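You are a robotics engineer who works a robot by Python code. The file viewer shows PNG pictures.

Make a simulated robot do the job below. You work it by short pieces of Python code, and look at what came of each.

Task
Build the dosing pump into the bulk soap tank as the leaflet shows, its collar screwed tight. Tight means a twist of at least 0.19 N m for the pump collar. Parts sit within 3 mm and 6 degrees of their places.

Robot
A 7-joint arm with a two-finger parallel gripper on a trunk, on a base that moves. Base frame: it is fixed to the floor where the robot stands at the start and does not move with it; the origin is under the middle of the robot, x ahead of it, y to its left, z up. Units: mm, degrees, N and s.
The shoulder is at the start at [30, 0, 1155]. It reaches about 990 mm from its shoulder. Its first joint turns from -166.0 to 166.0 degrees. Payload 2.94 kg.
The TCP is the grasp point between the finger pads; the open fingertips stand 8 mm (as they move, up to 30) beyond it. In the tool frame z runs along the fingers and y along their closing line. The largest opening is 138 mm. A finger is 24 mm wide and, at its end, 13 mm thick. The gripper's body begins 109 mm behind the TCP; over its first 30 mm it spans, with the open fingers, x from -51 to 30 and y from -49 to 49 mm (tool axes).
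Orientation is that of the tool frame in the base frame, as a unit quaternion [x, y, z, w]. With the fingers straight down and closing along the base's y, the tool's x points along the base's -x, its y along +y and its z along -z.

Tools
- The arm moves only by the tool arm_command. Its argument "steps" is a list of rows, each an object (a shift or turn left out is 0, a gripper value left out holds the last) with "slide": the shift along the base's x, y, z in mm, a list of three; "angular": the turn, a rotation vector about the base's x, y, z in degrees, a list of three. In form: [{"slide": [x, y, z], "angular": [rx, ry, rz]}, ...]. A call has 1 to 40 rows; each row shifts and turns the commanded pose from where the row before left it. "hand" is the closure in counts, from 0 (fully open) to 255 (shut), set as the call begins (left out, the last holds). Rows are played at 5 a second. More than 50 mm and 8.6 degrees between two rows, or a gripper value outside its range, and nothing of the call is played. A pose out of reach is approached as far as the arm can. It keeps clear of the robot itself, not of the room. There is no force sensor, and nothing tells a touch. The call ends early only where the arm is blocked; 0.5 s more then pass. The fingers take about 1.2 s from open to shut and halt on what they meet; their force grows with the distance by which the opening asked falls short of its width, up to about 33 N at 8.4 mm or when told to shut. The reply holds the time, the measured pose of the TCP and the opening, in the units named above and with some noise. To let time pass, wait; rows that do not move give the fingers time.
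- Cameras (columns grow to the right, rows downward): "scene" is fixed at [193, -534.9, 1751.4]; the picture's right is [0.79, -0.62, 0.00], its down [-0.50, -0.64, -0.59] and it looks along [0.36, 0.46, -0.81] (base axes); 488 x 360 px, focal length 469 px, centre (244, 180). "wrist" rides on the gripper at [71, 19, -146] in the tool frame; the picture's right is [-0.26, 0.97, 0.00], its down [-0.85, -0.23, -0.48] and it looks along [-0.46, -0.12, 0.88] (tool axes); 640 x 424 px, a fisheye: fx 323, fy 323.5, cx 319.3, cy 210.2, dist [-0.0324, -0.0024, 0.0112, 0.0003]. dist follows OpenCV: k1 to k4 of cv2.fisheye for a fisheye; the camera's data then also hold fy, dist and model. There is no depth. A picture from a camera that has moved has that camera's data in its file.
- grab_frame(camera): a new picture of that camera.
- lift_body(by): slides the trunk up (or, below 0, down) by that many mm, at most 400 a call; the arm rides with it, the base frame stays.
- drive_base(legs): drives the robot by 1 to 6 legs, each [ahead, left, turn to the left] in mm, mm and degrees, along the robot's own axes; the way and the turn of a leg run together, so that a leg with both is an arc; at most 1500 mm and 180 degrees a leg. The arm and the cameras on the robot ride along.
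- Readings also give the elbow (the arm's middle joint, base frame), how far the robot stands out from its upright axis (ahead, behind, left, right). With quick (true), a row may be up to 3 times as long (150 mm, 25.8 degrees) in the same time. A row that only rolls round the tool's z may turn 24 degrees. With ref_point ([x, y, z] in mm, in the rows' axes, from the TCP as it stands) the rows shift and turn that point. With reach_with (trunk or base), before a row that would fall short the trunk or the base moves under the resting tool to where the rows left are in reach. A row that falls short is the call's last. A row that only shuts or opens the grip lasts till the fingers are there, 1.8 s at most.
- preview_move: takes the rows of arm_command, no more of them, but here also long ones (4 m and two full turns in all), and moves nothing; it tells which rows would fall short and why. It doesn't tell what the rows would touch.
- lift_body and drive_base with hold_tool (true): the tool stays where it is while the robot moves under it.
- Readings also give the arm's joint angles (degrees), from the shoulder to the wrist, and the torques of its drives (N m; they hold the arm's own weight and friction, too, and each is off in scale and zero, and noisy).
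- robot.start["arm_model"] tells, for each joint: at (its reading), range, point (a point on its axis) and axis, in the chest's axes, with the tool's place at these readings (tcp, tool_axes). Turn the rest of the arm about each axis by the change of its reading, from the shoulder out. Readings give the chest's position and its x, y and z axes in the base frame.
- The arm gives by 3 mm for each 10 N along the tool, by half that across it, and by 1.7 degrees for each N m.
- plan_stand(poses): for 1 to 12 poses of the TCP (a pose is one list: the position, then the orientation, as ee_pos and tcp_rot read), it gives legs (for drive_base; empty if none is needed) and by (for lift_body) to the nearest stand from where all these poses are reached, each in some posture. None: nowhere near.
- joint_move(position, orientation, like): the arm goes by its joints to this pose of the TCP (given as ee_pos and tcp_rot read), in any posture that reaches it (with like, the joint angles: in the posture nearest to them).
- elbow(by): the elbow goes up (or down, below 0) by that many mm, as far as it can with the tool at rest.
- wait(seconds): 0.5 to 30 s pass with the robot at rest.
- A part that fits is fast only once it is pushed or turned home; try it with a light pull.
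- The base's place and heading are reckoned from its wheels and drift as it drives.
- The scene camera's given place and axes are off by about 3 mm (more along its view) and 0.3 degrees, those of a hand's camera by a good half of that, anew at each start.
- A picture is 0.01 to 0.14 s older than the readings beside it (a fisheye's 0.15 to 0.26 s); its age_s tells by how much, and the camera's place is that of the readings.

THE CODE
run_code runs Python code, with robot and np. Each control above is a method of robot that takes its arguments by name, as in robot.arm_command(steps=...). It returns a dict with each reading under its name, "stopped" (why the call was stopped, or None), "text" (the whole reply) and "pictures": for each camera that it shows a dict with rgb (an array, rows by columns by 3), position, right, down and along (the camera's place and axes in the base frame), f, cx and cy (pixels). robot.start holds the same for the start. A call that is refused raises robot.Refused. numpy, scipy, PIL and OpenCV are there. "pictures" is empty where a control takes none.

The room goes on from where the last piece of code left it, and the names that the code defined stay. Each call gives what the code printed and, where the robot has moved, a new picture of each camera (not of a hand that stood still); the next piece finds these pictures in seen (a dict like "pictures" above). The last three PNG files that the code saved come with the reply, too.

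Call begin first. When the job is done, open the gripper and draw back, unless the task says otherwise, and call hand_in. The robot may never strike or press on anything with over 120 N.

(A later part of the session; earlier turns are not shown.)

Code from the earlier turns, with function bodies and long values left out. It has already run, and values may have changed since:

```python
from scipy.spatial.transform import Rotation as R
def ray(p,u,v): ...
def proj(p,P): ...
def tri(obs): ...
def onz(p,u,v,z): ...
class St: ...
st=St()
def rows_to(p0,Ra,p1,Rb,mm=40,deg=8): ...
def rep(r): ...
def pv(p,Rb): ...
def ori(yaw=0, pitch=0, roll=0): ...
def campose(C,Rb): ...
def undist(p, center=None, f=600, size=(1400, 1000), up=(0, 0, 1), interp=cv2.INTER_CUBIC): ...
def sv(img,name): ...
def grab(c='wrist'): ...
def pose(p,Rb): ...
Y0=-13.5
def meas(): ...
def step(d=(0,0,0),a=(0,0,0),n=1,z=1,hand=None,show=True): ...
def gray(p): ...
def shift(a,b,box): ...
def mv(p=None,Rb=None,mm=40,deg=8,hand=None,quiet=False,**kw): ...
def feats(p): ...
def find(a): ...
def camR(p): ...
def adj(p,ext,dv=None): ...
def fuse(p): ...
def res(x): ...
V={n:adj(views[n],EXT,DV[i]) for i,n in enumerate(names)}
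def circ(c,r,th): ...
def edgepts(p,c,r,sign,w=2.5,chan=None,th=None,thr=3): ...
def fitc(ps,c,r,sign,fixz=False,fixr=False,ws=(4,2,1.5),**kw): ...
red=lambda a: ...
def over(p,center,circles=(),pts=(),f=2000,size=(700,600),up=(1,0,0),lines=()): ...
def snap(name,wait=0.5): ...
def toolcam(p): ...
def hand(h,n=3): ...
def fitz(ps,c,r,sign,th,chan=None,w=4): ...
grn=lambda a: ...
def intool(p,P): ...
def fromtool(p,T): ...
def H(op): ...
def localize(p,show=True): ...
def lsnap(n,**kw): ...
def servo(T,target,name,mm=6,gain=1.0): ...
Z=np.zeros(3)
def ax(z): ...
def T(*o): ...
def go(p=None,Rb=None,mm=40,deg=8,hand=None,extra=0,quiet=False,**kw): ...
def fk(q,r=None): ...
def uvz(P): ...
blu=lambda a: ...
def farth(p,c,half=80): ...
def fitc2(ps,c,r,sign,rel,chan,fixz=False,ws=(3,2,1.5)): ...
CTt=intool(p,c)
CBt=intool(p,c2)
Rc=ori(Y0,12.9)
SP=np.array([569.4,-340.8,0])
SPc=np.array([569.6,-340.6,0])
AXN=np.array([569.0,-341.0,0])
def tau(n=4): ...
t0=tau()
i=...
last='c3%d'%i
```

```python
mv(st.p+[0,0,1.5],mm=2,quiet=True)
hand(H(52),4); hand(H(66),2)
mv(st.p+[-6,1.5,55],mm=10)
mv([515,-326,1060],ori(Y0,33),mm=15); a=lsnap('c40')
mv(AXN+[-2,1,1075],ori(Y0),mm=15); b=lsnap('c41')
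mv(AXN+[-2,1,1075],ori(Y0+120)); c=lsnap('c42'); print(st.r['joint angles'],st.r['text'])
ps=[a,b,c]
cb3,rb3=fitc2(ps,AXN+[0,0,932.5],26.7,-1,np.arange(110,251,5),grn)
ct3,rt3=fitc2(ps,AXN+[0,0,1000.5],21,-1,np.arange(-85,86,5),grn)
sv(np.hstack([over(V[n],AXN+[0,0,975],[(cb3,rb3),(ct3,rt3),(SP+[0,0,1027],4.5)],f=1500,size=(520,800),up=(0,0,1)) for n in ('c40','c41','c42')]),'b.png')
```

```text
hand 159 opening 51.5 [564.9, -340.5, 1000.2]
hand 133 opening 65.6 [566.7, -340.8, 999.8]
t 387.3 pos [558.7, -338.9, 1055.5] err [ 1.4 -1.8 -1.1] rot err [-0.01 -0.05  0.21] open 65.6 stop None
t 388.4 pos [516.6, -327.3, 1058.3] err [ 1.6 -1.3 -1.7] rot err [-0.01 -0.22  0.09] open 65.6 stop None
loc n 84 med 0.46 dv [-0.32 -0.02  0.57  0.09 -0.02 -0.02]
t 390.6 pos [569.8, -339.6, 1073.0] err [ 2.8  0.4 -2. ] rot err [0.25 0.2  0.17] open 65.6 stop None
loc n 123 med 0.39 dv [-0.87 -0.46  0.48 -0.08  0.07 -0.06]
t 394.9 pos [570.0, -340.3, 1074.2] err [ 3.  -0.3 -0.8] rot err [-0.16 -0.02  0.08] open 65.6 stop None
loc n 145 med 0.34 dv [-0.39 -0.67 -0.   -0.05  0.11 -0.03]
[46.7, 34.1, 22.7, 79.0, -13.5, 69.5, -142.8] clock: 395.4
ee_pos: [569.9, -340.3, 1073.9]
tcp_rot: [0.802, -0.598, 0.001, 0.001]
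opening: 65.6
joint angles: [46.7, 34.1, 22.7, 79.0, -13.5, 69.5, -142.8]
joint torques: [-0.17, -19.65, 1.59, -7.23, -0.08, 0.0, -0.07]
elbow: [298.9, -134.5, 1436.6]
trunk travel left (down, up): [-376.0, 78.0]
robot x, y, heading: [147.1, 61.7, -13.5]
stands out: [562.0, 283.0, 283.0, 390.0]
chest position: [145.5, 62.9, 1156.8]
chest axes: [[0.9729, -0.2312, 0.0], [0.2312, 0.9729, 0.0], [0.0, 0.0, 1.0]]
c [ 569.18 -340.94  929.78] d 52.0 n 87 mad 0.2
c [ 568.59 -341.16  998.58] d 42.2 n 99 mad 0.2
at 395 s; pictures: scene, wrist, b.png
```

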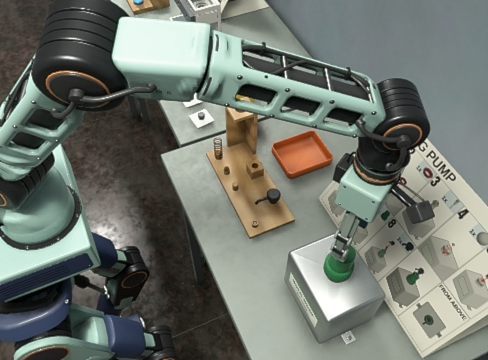

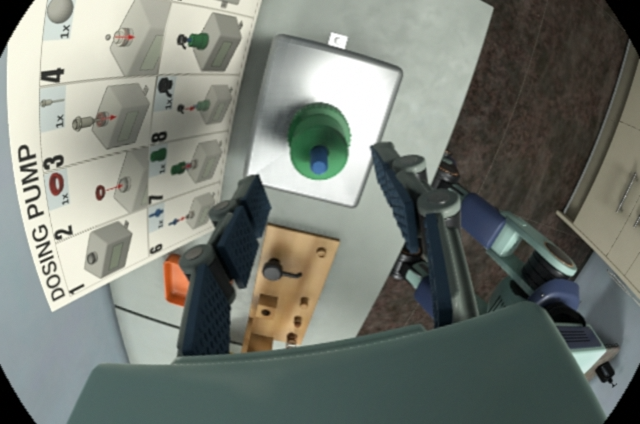

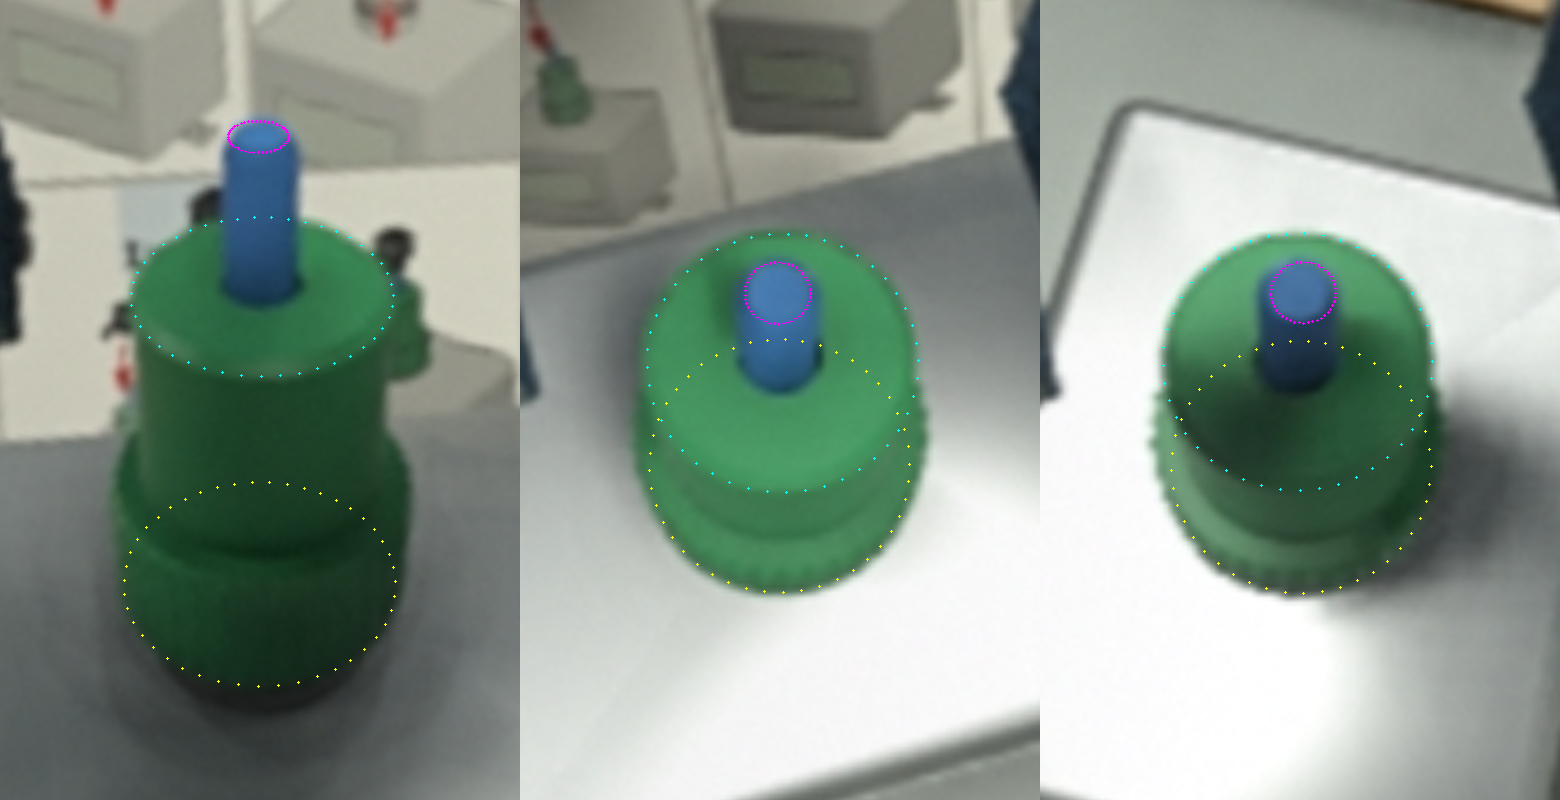

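```python
AXN=np.array([568.8,-341.05,0]); st.v=V['c42']; YAW=Y0+120
servo(Z,AXN+[0,0,1025],'d0',mm=10,gain=0.8)
servo(Z,AXN+[0,0,1000],'d1',mm=6,gain=0.6)
t0=tau(6); print('free',t0.round(2))
hand(H(48),3); hand(H(39),3)
st.v=lsnap('d2'); print(st.v['ee'].round(1),(tau(4)-t0).round(2))
mv(st.p+[0,0,-0.8],quiet=True)
for k in range(4):
    YAW-=30
    mv(st.p+[0,0,-0.27],ori(YAW),deg=6,quiet=True)
    d=tau(3)-t0; st.v=lsnap('d3%d'%k,wait=0)
    print('yaw',YAW-Y0,'ee',st.v['ee'].round(1),'dtau',d.round(2),'open',st.r['opening'])
    if abs(d[6])>0.2: break
sv(np.hstack([over(toolcam(V[n]),[0,0,35],[([0,0,0.5],21.3)],f=1500,size=(520,700),up=(-1,0,0)) for n in ('d2','d31','d3%d'%k)]),'b.png')
```

```text
loc n 186 med 0.28 dv [-0.26 -0.14  0.51  0.04  0.09  0.02]
now [ 568.8 -341.2 1025.3] target [ 568.8 -341.  1025. ] open 65.6 tau [0.01, -20.06, 1.85, -6.44, -0.01, 0.02, -0.11]
loc n 163 med 0.29 dv [-0.3  -0.62  0.12 -0.03  0.09  0.02]
now [ 568.  -340.6 1000.4] target [ 568.8 -341.  1000. ] open 65.6 tau [0.15, -20.27, 1.89, -6.55, -0.08, 0.04, -0.11]
free [ -0.09 -19.91   1.89  -6.43  -0.04  -0.    -0.08]
hand 166 opening 47.8 [568.1, -339.2, 999.4]
hand 183 opening 42.4 [568.5, -339.1, 999.4]
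loc n 175 med 0.29 dv [-0.34 -0.6   0.07 -0.07  0.07  0.02]
[ 568.4 -340.4 1000.4] [ 0.84  0.27 -0.87  0.28 -0.36  0.35 -0.01]
loc n 198 med 0.27 dv [-0.59 -0.68 -0.53 -0.14  0.04  0.  ]
yaw 90.0 ee [ 568.8 -340.6  999.8] dtau [ 1.86  1.13 -3.02  0.36 -0.74  0.04  0.04] open 42.4
loc n 192 med 0.27 dv [-1.07 -0.02 -0.26 -0.01  0.05 -0.03]
yaw 60.0 ee [ 569.1 -340.8  999.4] dtau [ 1.82  0.83 -3.37  0.46 -0.75  0.04  0.05] open 42.4
loc n 137 med 0.38 dv [-0.79  0.07  0.15  0.01  0.11 -0.07]
yaw 30.0 ee [ 569.3 -341.   998.6] dtau [ 1.57  1.66 -3.69  0.51 -0.58  0.04 -0.06] open 41.8
loc n 121 med 0.45 dv [-0.49  0.19 -0.43  0.06  0.04  0.04]
yaw 0.0 ee [ 569.2 -341.5  998.3] dtau [ 2.05  1.59 -4.76  1.18 -0.73  0.56  0.03] open 41.8
at 414 s; pictures: scene, wrist, b.png
```

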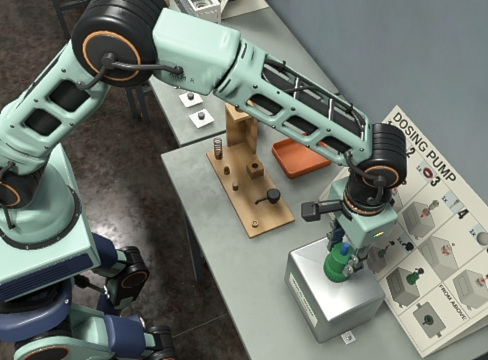

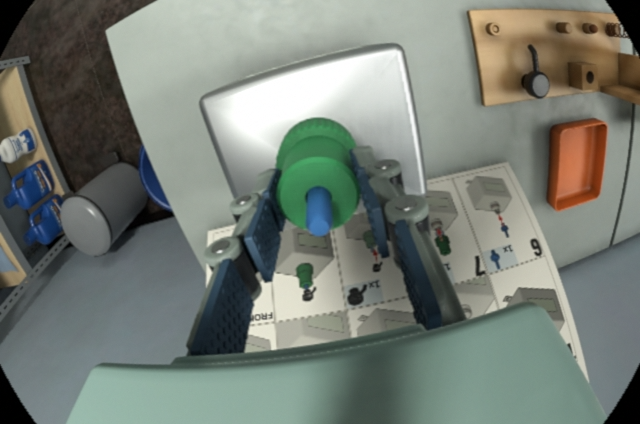

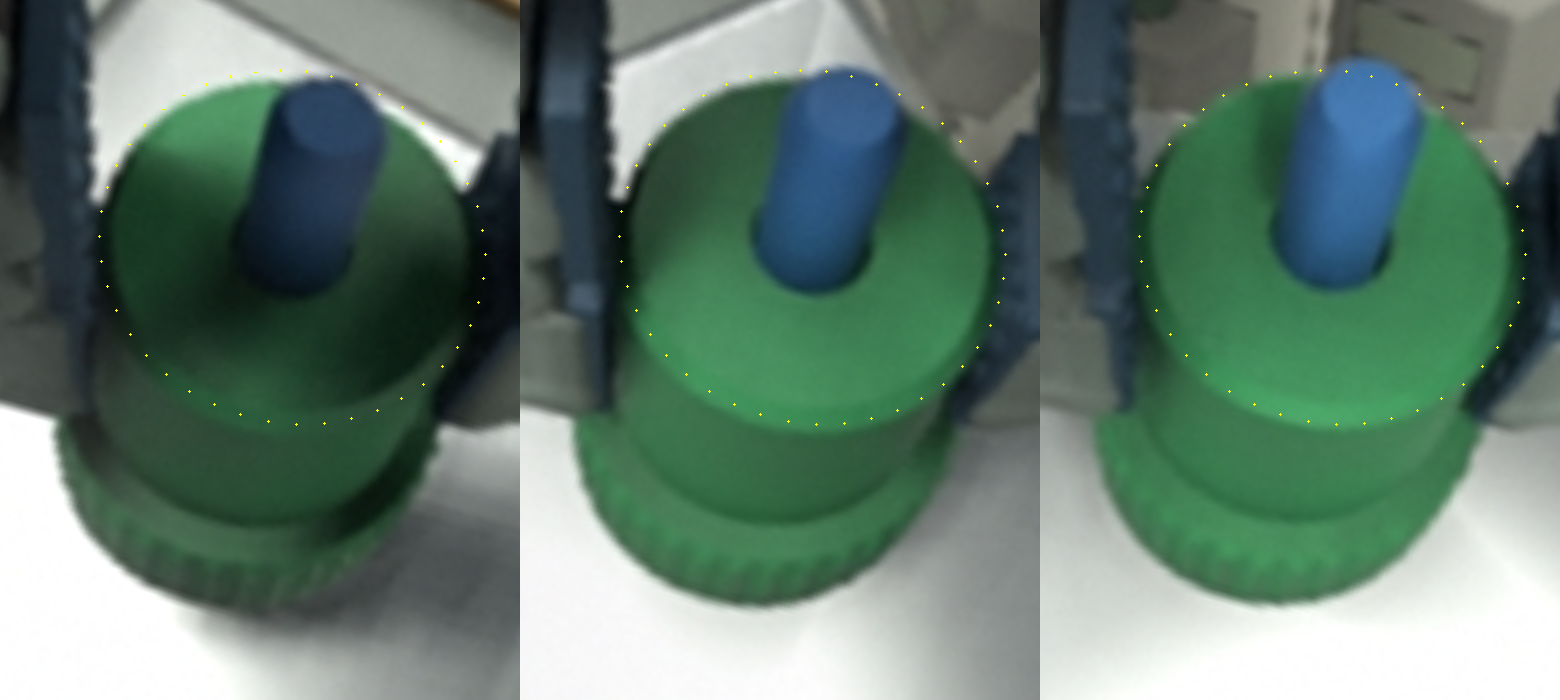

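```python
def turn(n,stepdeg=30,dz=-0.3,lim=0.15,tag='e'):
    global YAW
    for k in range(n):
        YAW-=stepdeg
        mv(st.p+[0,0,dz],ori(YAW),deg=6,quiet=True)
        d=tau(3)-t0; st.v=V[tag+str(k)]=localize(snap(tag+str(k),wait=0),show=False)
        ya=(R.from_quat(st.v['q'])*ori(YAW).inv()).as_rotvec(degrees=True)[2]
        print('yaw',round(YAW-Y0,1),'lag',ya.round(2),'ee',st.v['ee'].round(1),'cmd z',st.p[2].round(1),'dtau',d.round(2),'open',st.r['opening'],'j7',st.r['joint angles'][6])
        if abs(d[6])>lim: break
    return k
def strip(ns): sv(np.hstack([over(toolcam(V[n]),[0,0,35],[([0,0,0.5],21.3)],f=1500,size=(520,700),up=(-1,0,0)) for n in ns]),'b.png')
k=turn(5,tag='e')
strip(['e0','e%d'%(k//2),'e%d'%k])
```

```text
yaw -30.0 lag 0.12 ee [ 568.8 -341.8  997.8] cmd z 998.6 dtau [ 0.63  1.97 -4.07  1.47 -0.34  0.69  0.05] open 41.8 j7 -8.0
yaw -60.0 lag 0.21 ee [ 568.1 -341.7  997.4] cmd z 998.3 dtau [ 0.66  2.63 -4.64  1.45 -0.26  0.03  0.02] open 41.8 j7 18.7
yaw -90.0 lag 0.04 ee [ 568.4 -341.   997.2] cmd z 998.0 dtau [ 0.93  1.96 -5.53  2.02 -0.4   0.69  0.03] open 41.8 j7 45.7
yaw -120.0 lag 0.16 ee [ 568.5 -340.8  997.3] cmd z 997.7 dtau [ 0.49  1.84 -5.99  1.15 -0.15  0.04  0.06] open 41.8 j7 72.3
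yaw -150.0 lag -0.04 ee [ 568.9 -340.8  996.7] cmd z 997.4 dtau [ 0.35  1.88 -6.26  1.36 -0.1   0.16  0.06] open 41.8 j7 99.2
at 426 s; pictures: scene, wrist, b.png
```

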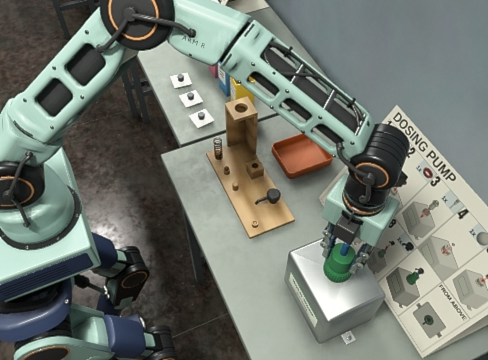

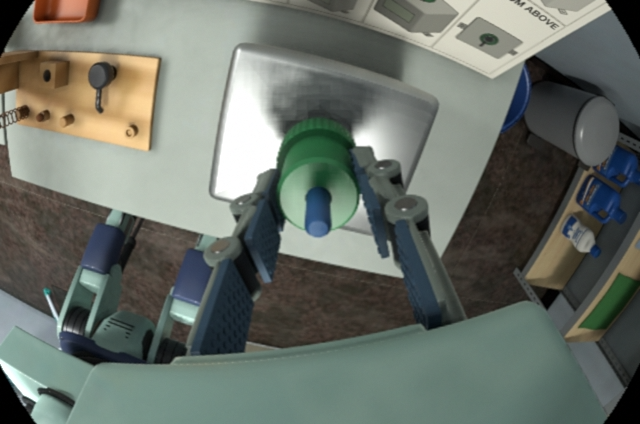

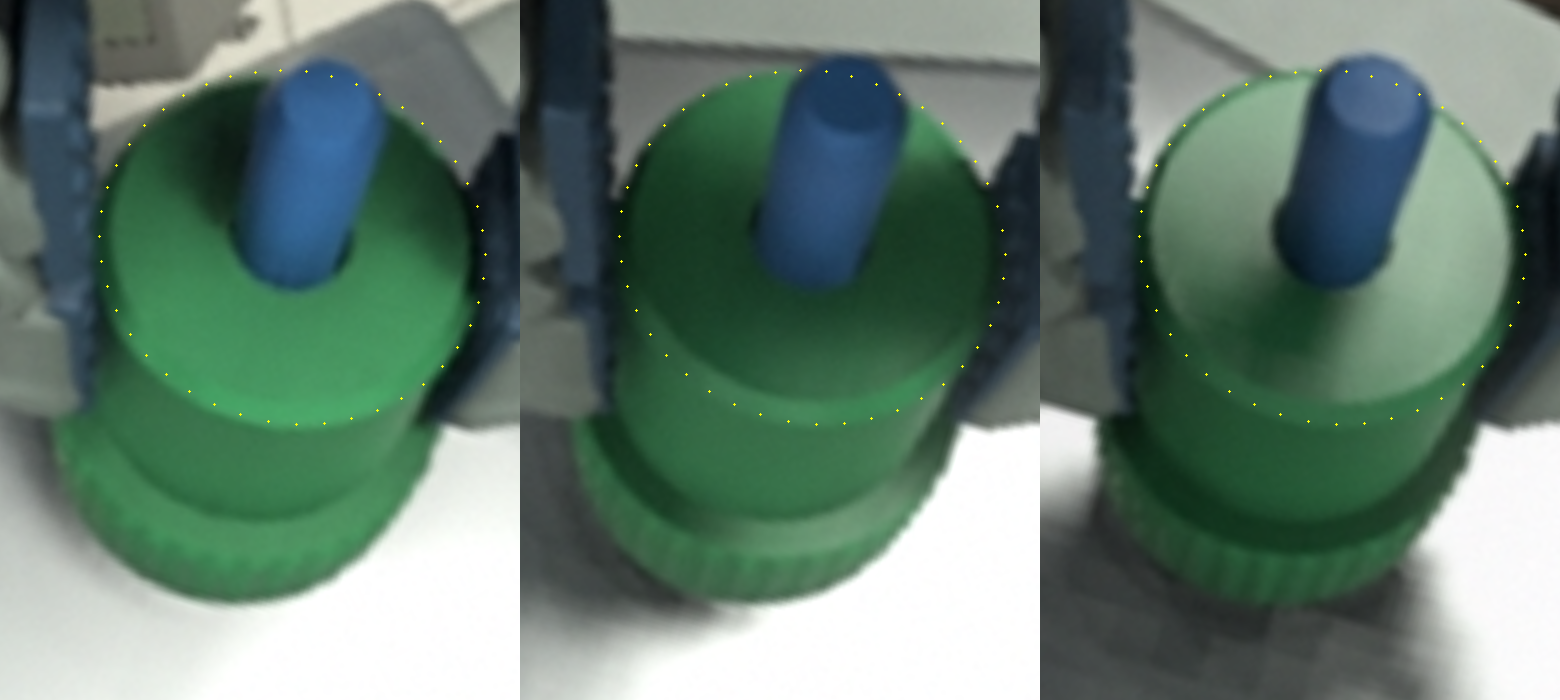

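```python
def regrip(back,op=39):
    global YAW,t0
    hand(H(58),4)
    for i in range(3):
        YAW+=back/3; mv(None,ori(YAW),deg=8.4,quiet=True)
    st.v=lsnap('g0'); d=AXN-st.v['ee']; d[2]=0; print('ee',st.v['ee'].round(1))
    if np.linalg.norm(d)>0.8:
        mv(st.p+d*0.7,quiet=True); st.v=lsnap('g0'); print('ee',st.v['ee'].round(1))
    c,_=fitc2([st.v],AXN+[0,0,st.v['ee'][2]-1],21.3,-1,np.r_[np.arange(25,55,5),np.arange(-50,-20,5)],grn,fixz=True) if False else (0,0)
    t0=tau(6); print('free',t0.round(2))
    hand(H(48),2); hand(H(op),3)
regrip(270)
k=turn(9,dz=-0.28,tag='f')
strip(['f0','f%d'%(k//2),'f%d'%k])
```

```text
hand 148 opening 57.6 [569.1, -340.2, 995.2]
loc n 185 med 0.31 dv [-0.05  0.18  0.44  0.02  0.01  0.04]
ee [ 568.2 -341.3  995.7]
free [ -0.03 -20.06   2.11  -6.54  -0.05  -0.    -0.09]
hand 166 opening 47.6 [568.4, -341.0, 995.2]
hand 183 opening 42.2 [568.8, -340.9, 995.2]
yaw 90.0 lag 0.06 ee [ 568.6 -341.3  995.2] cmd z 997.2 dtau [-0.16 -3.07 -0.07 -2.23  0.04 -0.19 -0.06] open 42.2 j7 -113.8
yaw 60.0 lag -0.04 ee [ 568.8 -341.2  995.1] cmd z 996.9 dtau [ 0.07 -5.06 -1.33 -3.15 -0.01 -0.4  -0.03] open 42.2 j7 -87.3
yaw 30.0 lag -0.07 ee [ 569.  -341.1  995.1] cmd z 996.6 dtau [ 0.14 -3.43 -2.13 -1.62 -0.   -0.11 -0.03] open 42.2 j7 -60.6
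yaw 0.0 lag -0.2 ee [ 569.  -341.4  994.9] cmd z 996.3 dtau [-1.24 -3.53 -1.61 -2.24  0.59 -0.21  0.04] open 42.2 j7 -33.6
yaw -30.0 lag 0.04 ee [ 569.  -341.8  994.6] cmd z 996.0 dtau [-0.18 -3.07 -3.98 -0.41  0.05  0.62 -0.02] open 42.2 j7 -7.1
yaw -60.0 lag 0.12 ee [ 568.5 -341.5  994.5] cmd z 995.8 dtau [-0.4  -1.07 -3.99  0.26  0.18  0.85  0.02] open 42.2 j7 19.6
yaw -90.0 lag -0.15 ee [ 568.6 -340.8  994.5] cmd z 995.5 dtau [ 0.04 -2.83 -5.74 -1.5   0.08 -0.16 -0.03] open 42.2 j7 46.3
yaw -120.0 lag 0.15 ee [ 568.6 -340.6  994.4] cmd z 995.2 dtau [ 0.09  1.46 -5.76  0.87  0.11 -0.14 -0.08] open 42.2 j7 72.2
yaw -150.0 lag 0.04 ee [ 568.7 -340.9  993.8] cmd z 994.9 dtau [-0.01  2.04 -6.37  1.35  0.11  0.08  0.04] open 42.2 j7 99.0
at 462 s; pictures: scene, wrist, b.png
```

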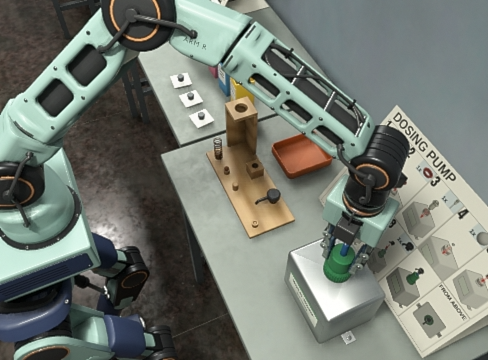

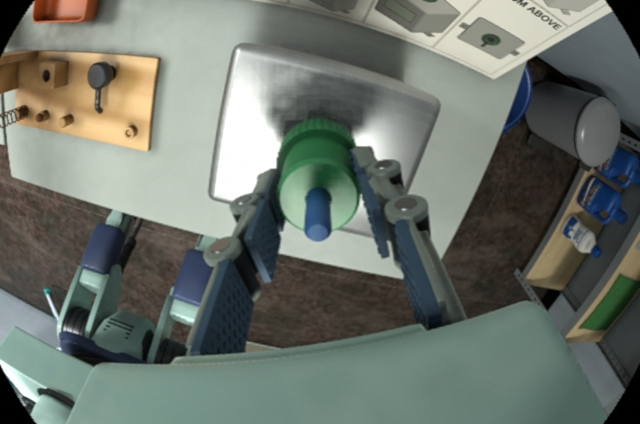

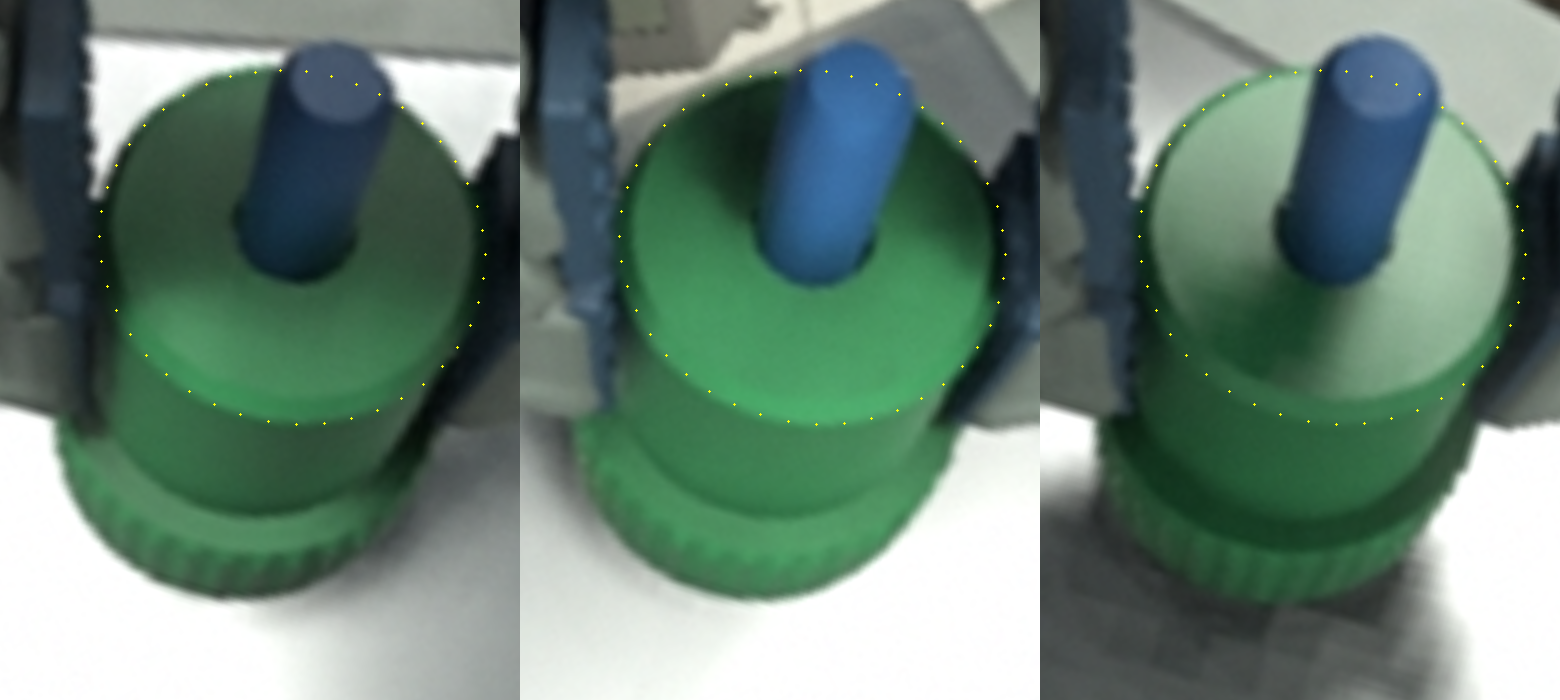

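```python
mv(st.p+[0,0,-0.3],quiet=True)
regrip(270)
mv(st.p+[0,0,-0.5],quiet=True)
k=turn(18,stepdeg=15,dz=-0.13,lim=0.13,tag='h')
strip(['h0','h%d'%(k//2),'h%d'%k])
```

```text
hand 148 opening 57.5 [568.9, -340.8, 993.1]
loc n 170 med 0.28 dv [-0.44 -0.54  1.05  0.05  0.04  0.02]
ee [ 568.4 -340.9  993.8]
free [  0.05 -20.04   2.14  -6.47  -0.03  -0.03  -0.08]
hand 166 opening 47.7 [569.2, -340.1, 992.8]
hand 183 opening 42.3 [569.4, -340.1, 992.8]
yaw 105.0 lag 0.09 ee [ 568.7 -341.1  993.1] cmd z 994.0 dtau [ 0.14  1.3  -0.91  0.68 -0.1   0.04  0.  ] open 42.3 j7 -127.1
yaw 90.0 lag 0.16 ee [ 568.7 -341.1  993.4] cmd z 993.9 dtau [ 0.34  0.36 -0.95  0.07 -0.07  0.18  0.02] open 42.3 j7 -113.9
yaw 75.0 lag -0.07 ee [ 568.9 -340.8  993. ] cmd z 993.7 dtau [ 0.49  0.05 -1.85 -0.19 -0.27  0.09 -0.03] open 42.3 j7 -100.2
yaw 60.0 lag -0.23 ee [ 568.8 -340.8  992.6] cmd z 993.6 dtau [ 0.53 -0.2  -2.09 -0.16 -0.17  0.12  0.01] open 42.3 j7 -86.9
yaw 45.0 lag -0.08 ee [ 569.  -340.9  992.5] cmd z 993.5 dtau [-0.32 -0.46 -2.02 -0.2  -0.03  0.04  0.01] open 42.3 j7 -73.7
yaw 30.0 lag -0.14 ee [ 569.3 -340.8  992.5] cmd z 993.3 dtau [-0.07 -0.28 -2.18 -0.04 -0.03  0.05 -0.01] open 42.3 j7 -60.4
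yaw 15.0 lag -0.02 ee [ 569.1 -341.   992.2] cmd z 993.2 dtau [-0.08  0.17 -2.81  0.87  0.04  0.76 -0.  ] open 42.3 j7 -47.2
yaw 0.0 lag -0.02 ee [ 569.2 -341.3  992.2] cmd z 993.1 dtau [-0.05  0.36 -3.24  0.84 -0.03  0.83  0.04] open 42.3 j7 -33.9
yaw -15.0 lag 0.04 ee [ 569.  -341.5  991.8] cmd z 992.9 dtau [ 0.17  0.34 -3.67  1.27 -0.14  0.9  -0.  ] open 42.3 j7 -20.6
yaw -30.0 lag 0.06 ee [ 569.  -341.7  991.8] cmd z 992.8 dtau [ 0.1  -0.49 -3.83  0.68 -0.04  1.04  0.  ] open 42.3 j7 -7.3
yaw -45.0 lag 0.01 ee [ 568.7 -341.7  991.9] cmd z 992.7 dtau [-0.06 -4.75 -4.62 -2.87  0.08 -0.13 -0.02] open 42.3 j7 6.1
yaw -60.0 lag 0.14 ee [ 568.4 -341.6  992.5] cmd z 992.6 dtau [ 0.08 -3.34 -4.91 -0.73 -0.1   0.52  0.01] open 42.3 j7 19.2
yaw -75.0 lag -0.23 ee [ 568.3 -341.4  992.5] cmd z 992.4 dtau [-0.54 -2.78 -4.69 -0.19  0.21  0.79  0.06] open 42.3 j7 32.9
yaw -90.0 lag -0.1 ee [ 568.4 -341.2  992.4] cmd z 992.3 dtau [-0.33 -2.12 -5.74 -0.16 -0.01  0.76  0.06] open 42.3 j7 46.2
yaw -105.0 lag -0.18 ee [ 568.4 -340.8  992.2] cmd z 992.2 dtau [-1.06 -2.24 -5.25 -0.12  0.25  1.04  0.05] open 42.3 j7 59.7
yaw -120.0 lag 0.08 ee [ 568.3 -341.2  992.3] cmd z 992.0 dtau [-0.25 -2.62 -6.4  -0.7  -0.01  0.56  0.01] open 42.3 j7 72.6
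yaw -135.0 lag -0.16 ee [ 568.5 -341.   991.9] cmd z 991.9 dtau [-0.18 -2.93 -7.41 -1.92  0.05 -0.32 -0.05] open 42.3 j7 85.2
yaw -150.0 lag -0.01 ee [ 568.7 -341.1  991.9] cmd z 991.8 dtau [-0.08 -4.35 -8.32 -2.52  0.22 -0.44  0.03] open 42.3 j7 98.5
at 510 s; pictures: scene, wrist, b.png
```

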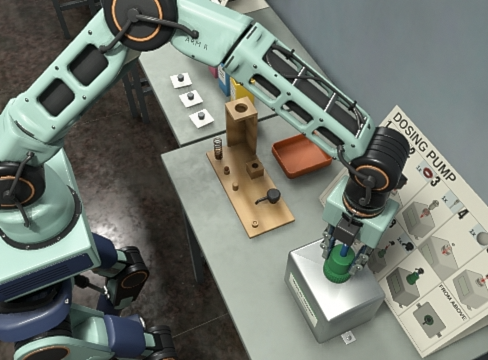

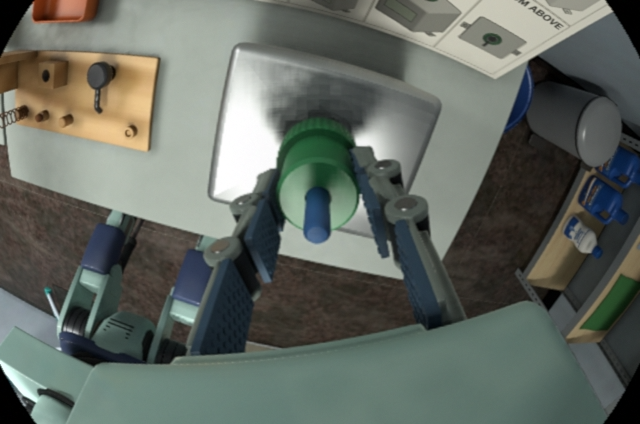

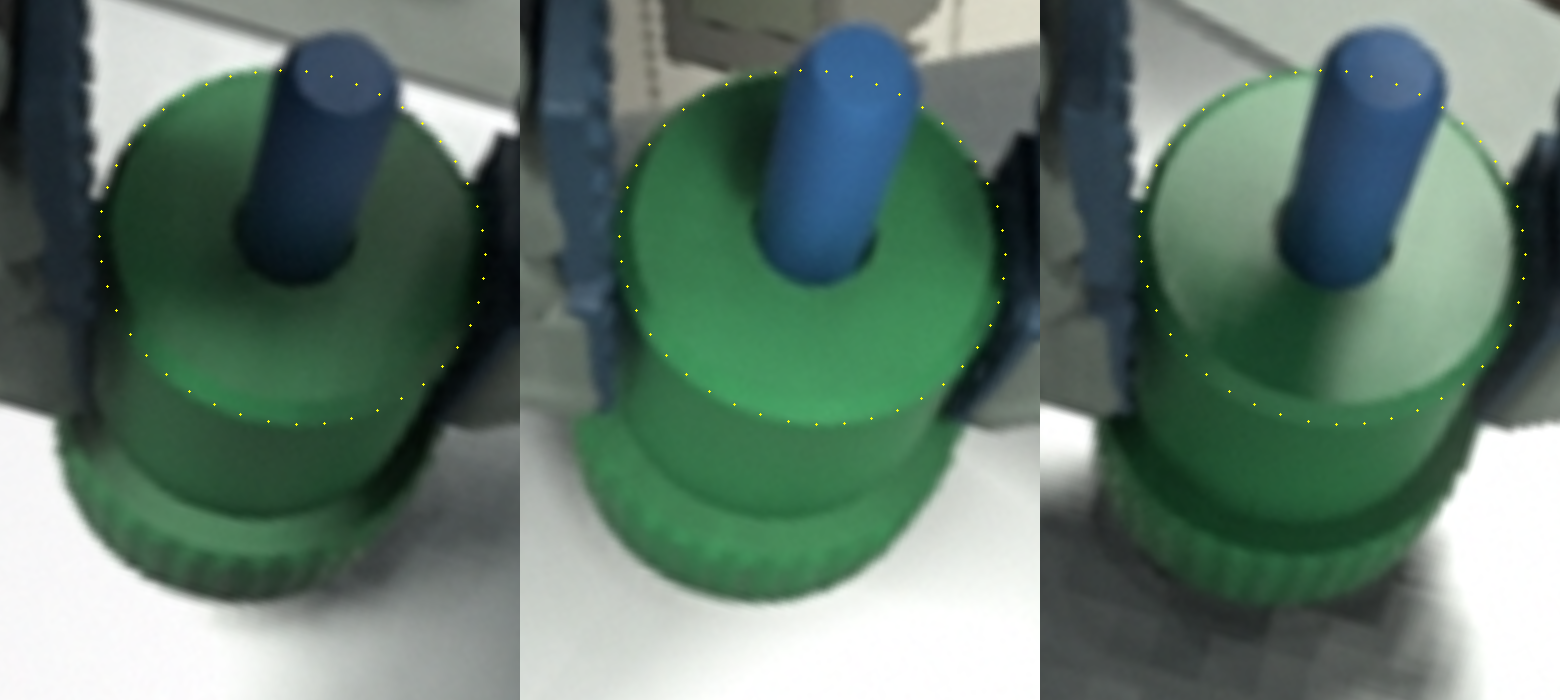

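```python
mv(st.p+[0,0,-0.5],quiet=True)
regrip(270)
mv(st.p+[0,0,-0.3],quiet=True)
k=turn(18,stepdeg=15,dz=-0.125,lim=0.13,tag='i')
strip(['i0','i%d'%(k//2),'i%d'%k])
```

```text
hand 148 opening 57.5 [570.0, -341.3, 992.0]
loc n 166 med 0.32 dv [-0.87 -0.19  0.59 -0.02  0.04  0.02]
ee [ 568.5 -341.7  992.9]
free [-2.000e-02 -1.991e+01  2.000e+00 -6.340e+00 -1.000e-02 -3.000e-02
 -9.000e-02]
hand 166 opening 47.4 [569.2, -341.0, 992.1]
hand 183 opening 42.4 [569.4, -341.0, 992.1]
yaw 105.0 lag -0.06 ee [ 568.6 -341.6  992.6] cmd z 990.8 dtau [ 0.19  1.25 -0.79  1.93  0.11  0.79  0.05] open 42.4 j7 -126.9
yaw 90.0 lag 0.01 ee [ 568.7 -341.4  992.5] cmd z 990.7 dtau [ 0.02  0.18 -0.82  0.05 -0.01  0.21 -0.01] open 42.4 j7 -113.7
yaw 75.0 lag 0.12 ee [ 568.6 -341.4  992.2] cmd z 990.6 dtau [ 0.12 -0.45 -1.01 -0.15 -0.04  0.03 -0.06] open 42.4 j7 -100.5
yaw 60.0 lag -0.15 ee [ 568.6 -341.3  992.1] cmd z 990.5 dtau [-0.03 -0.37 -1.36 -0.3  -0.02 -0.01  0.01] open 42.4 j7 -87.0
yaw 45.0 lag -0.38 ee [ 568.7 -341.3  991.9] cmd z 990.3 dtau [ 0.08 -0.4  -1.95  0.81  0.03  0.74  0.03] open 42.4 j7 -73.6
yaw 30.0 lag -0.07 ee [ 568.7 -341.1  991.6] cmd z 990.2 dtau [-1.36 -0.16 -0.9  -0.1   0.58  0.21  0.03] open 42.4 j7 -60.5
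yaw 15.0 lag -0.25 ee [ 568.7 -341.1  991.7] cmd z 990.1 dtau [-1.54 -0.13 -1.19 -0.24  0.57  0.22  0.02] open 42.4 j7 -47.1
yaw 0.0 lag -0.25 ee [ 568.9 -341.4  991.6] cmd z 990.0 dtau [ 0.01 -0.25 -2.75 -0.26  0.05  0.1  -0.02] open 42.4 j7 -33.8
yaw -15.0 lag -0.11 ee [ 568.7 -341.4  991.1] cmd z 989.8 dtau [-1.35 -0.4  -1.88 -0.09  0.62  0.22  0.03] open 42.4 j7 -20.6
yaw -30.0 lag -0.01 ee [ 568.9 -341.5  991.2] cmd z 989.7 dtau [-0.09 -2.17 -3.71 -1.07  0.04 -0.06 -0.04] open 42.4 j7 -7.4
yaw -45.0 lag -0.13 ee [ 568.5 -341.5  991.1] cmd z 989.6 dtau [-0.13 -5.11 -4.38 -3.2   0.07 -0.36 -0.01] open 42.4 j7 6.0
yaw -60.0 lag 0.05 ee [ 568.4 -341.7  992.1] cmd z 989.5 dtau [ 0.05 -1.9  -4.77 -1.47  0.02 -0.3  -0.01] open 41.8 j7 19.1
yaw -75.0 lag -0.25 ee [ 568.4 -341.2  992.2] cmd z 989.3 dtau [-0.07 -0.01 -4.56  0.01 -0.05  0.12 -0.05] open 41.8 j7 32.6
yaw -90.0 lag -0.17 ee [ 568.4 -341.1  991.9] cmd z 989.2 dtau [ 0.04  0.7  -5.02  1.25 -0.17  0.79  0.01] open 41.8 j7 45.9
yaw -105.0 lag -0.19 ee [ 568.5 -340.7  991.7] cmd z 989.1 dtau [-0.17  0.26 -5.35 -0.11  0.06  0.21  0.01] open 41.8 j7 59.2
yaw -120.0 lag -0.19 ee [ 568.5 -340.7  991.9] cmd z 989.0 dtau [-1.4  -0.7  -4.7  -0.47  0.57  0.39  0.03] open 41.8 j7 72.7
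yaw -135.0 lag -0.02 ee [ 569.  -341.   991.5] cmd z 988.8 dtau [-1.62 -1.11 -5.18 -0.67  0.64  0.27  0.03] open 41.8 j7 86.1
yaw -150.0 lag -0.09 ee [ 569.  -341.2  991.3] cmd z 988.7 dtau [-1.63 -0.3  -5.3  -0.28  0.64  0.27 -0.  ] open 41.8 j7 99.4
at 560 s; pictures: scene, wrist, b.png
```

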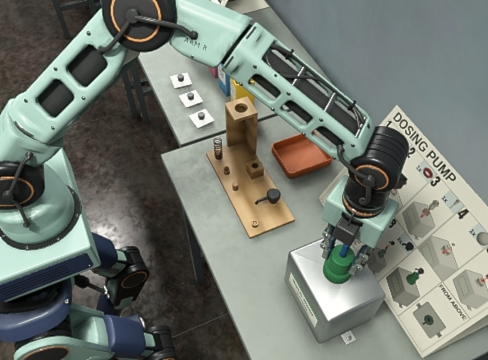

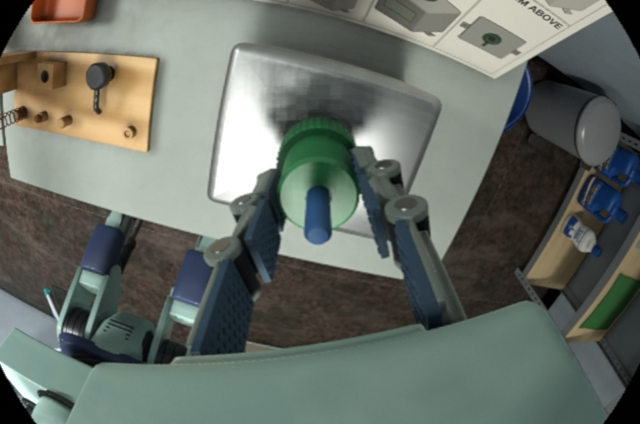

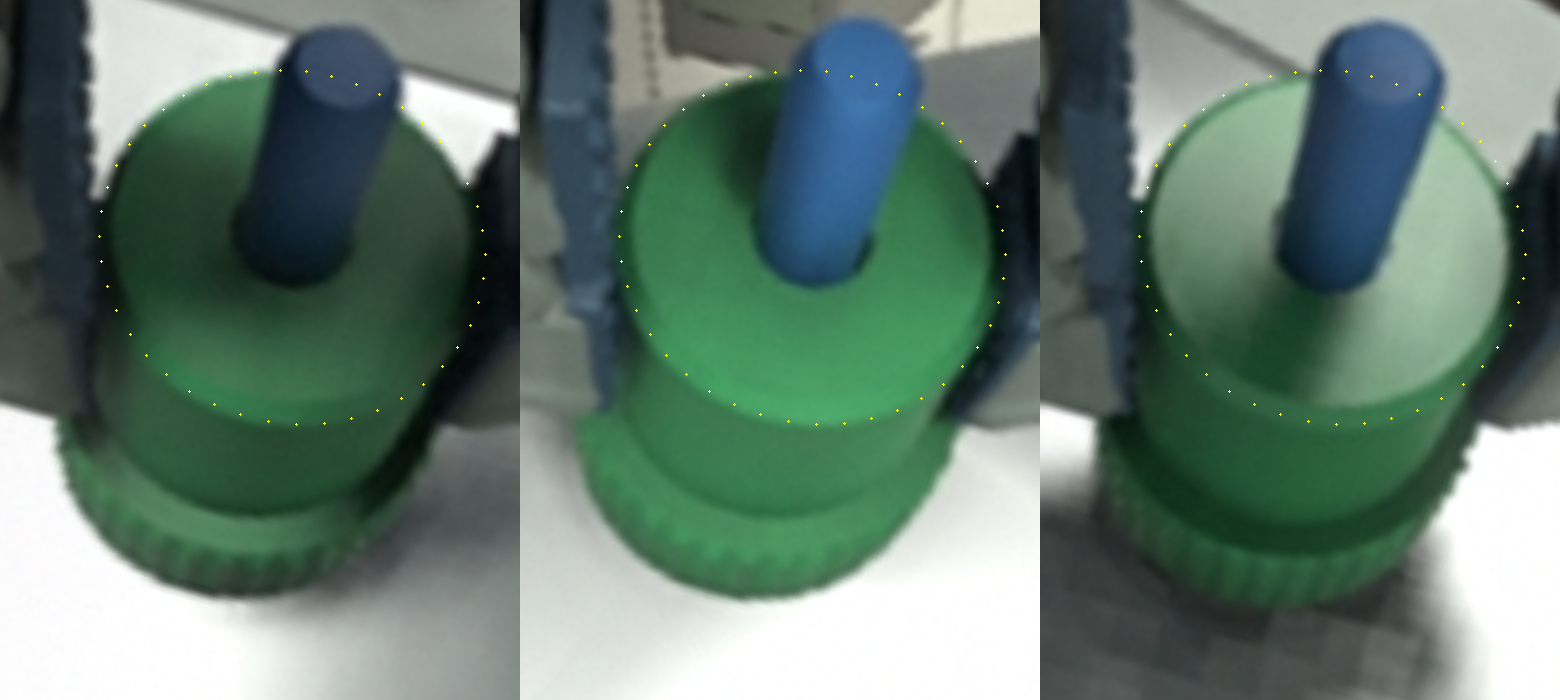

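```python
def colz(p,z0):
    c=AXN+[0,0,z0]; a=farth(p,c)
    return fitz([p],c,21.3,-1,a+np.r_[np.arange(18,50,3),np.arange(-50,-17,3)],grn,w=3), fitz([p],c-[0,0,68],26.7,-1,a+np.arange(130,231,4),grn,w=3)
for n,z in (('d2',999),('d33',998),('e4',996),('f3',995),('f8',994),('h7',992),('h17',991),('i7',990),('i17',989)):
    print(n,end=' '); colz(V[n],z)
sv(np.hstack([over(V[n],AXN+[0,0,985],[(AXN+[0,0,995],21.3),(AXN+[0,0,1027.5],4.5)],f=1300,size=(400,700),up=(0,0,1)) for n in ('e4','f8','h17','i17')]),'b.png')
```

```text
d2 z 998.55 22 0.28
z 930.89 26 0.34
d33 z 997.76 22 0.32
z 932.52 26 0.1
e4 z 996.3 22 0.09
z 926.53 26 0.11
f3 z 995.17 22 0.2
z 930.47 26 0.08
f8 z 994.37 22 0.2
z 925.65 26 0.09
h7 z 992.68 22 0.31
z 928.09 26 0.12
h17 z 992.02 21 0.19
z 922.84 26 0.09
i7 z 990.84 22 0.3
z 926.33 26 0.1
i17 z 989.17 21 0.34
z 920.5 26 0.11
at 560 s; pictures: b.png
```

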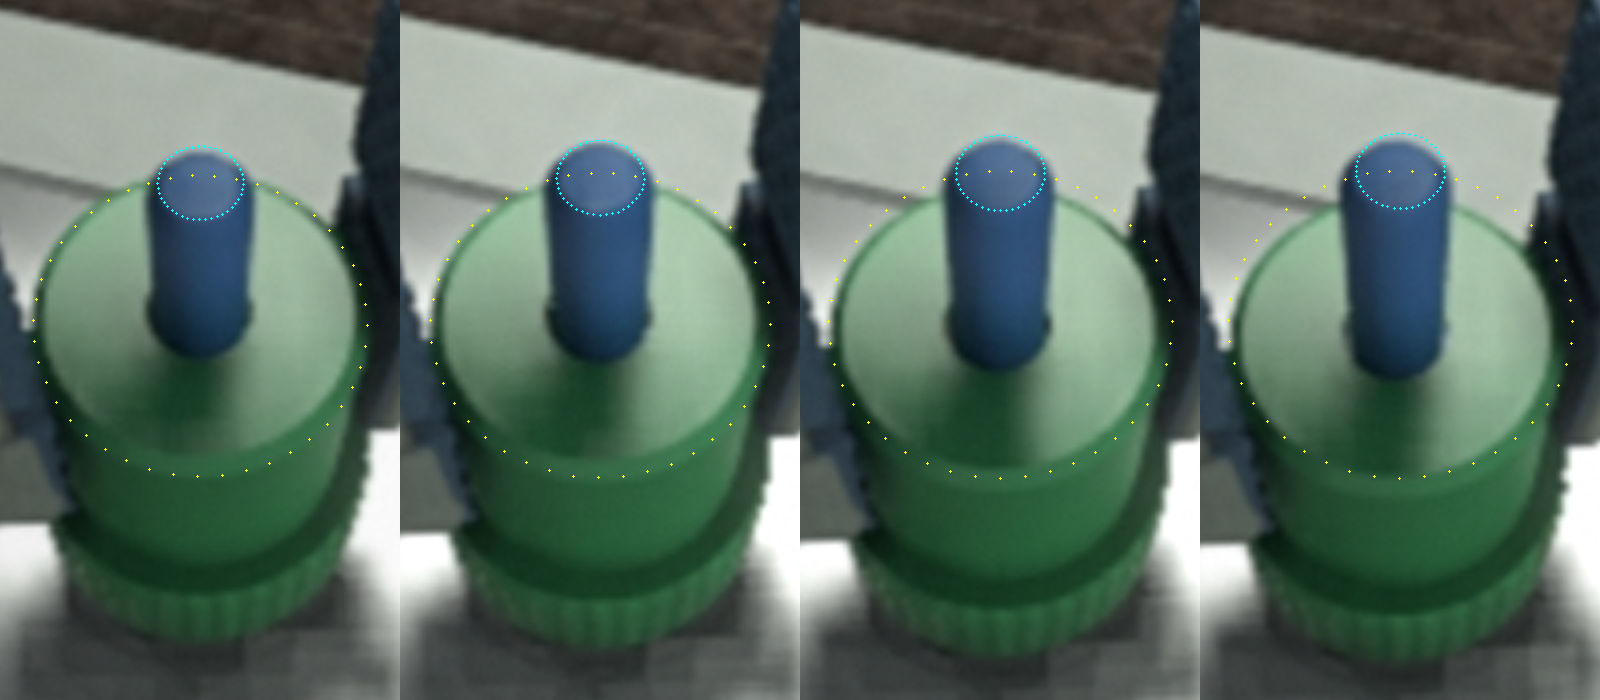

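```python
regrip(270)
mv(st.p+[0,0,-0.3],quiet=True)
k=turn(27,stepdeg=10,dz=-0.083,lim=0.13,tag='j')
strip(['j0','j%d'%(k//2),'j%d'%k])
colz(V['j%d'%k],988)
```

```text
hand 148 opening 57.6 [569.5, -339.0, 991.5]
loc n 177 med 0.3 dv [-0.47  0.26  0.56 -0.01  0.06  0.11]
ee [ 568.8 -341.5  991.9]
free [ -0.1  -19.97   2.05  -6.47  -0.03  -0.02  -0.1 ]
hand 166 opening 47.5 [569.1, -340.9, 991.6]
hand 183 opening 42.0 [569.2, -340.8, 991.6]
yaw 110.0 lag 0.0 ee [ 568.9 -341.6  991.7] cmd z 988.3 dtau [ 0.16 -0.08 -0.07 -0.1   0.06 -0.04 -0.  ] open 42.0 j7 -130.9
yaw 100.0 lag -0.04 ee [ 568.8 -341.5  991.5] cmd z 988.3 dtau [ 0.23 -0.2  -0.4  -0.14 -0.1   0.02 -0.02] open 42.0 j7 -122.0
yaw 90.0 lag -0.11 ee [ 568.7 -341.5  991.5] cmd z 988.2 dtau [ 0.2  -0.48 -0.84 -0.09 -0.08  0.04  0.01] open 42.0 j7 -113.1
yaw 80.0 lag -0.14 ee [ 568.6 -341.4  991.4] cmd z 988.1 dtau [-0.09 -0.1  -1.13 -0.44 -0.02  0.02 -0.03] open 42.0 j7 -104.3
yaw 70.0 lag -0.08 ee [ 568.5 -341.4  991.2] cmd z 988.0 dtau [ 0.52 -0.84 -1.2   0.41  0.03  0.8   0.03] open 42.0 j7 -95.5
yaw 60.0 lag -0.2 ee [ 568.6 -341.3  991. ] cmd z 987.9 dtau [ 0.14 -3.45 -1.03 -1.89 -0.02 -0.16  0.02] open 42.0 j7 -86.6
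yaw 50.0 lag 0.07 ee [ 568.8 -341.3  991.1] cmd z 987.8 dtau [ 0.2  -3.97 -1.53 -2.39  0.03 -0.37  0.07] open 42.0 j7 -78.0
yaw 40.0 lag 0.08 ee [ 568.9 -341.2  991.6] cmd z 987.8 dtau [-0.08 -4.02 -2.05 -2.25  0.05 -0.34  0.11] open 42.2 j7 -69.2
yaw 30.0 lag -0.12 ee [ 568.9 -341.   992.4] cmd z 987.7 dtau [-0.31  0.48 -2.51 -0.17  0.08 -0.27  0.14] open 42.2 j7 -60.3
z 988.84 21 0.37
z 923.73 26 0.21
at 591 s; pictures: scene, wrist, b.png
```

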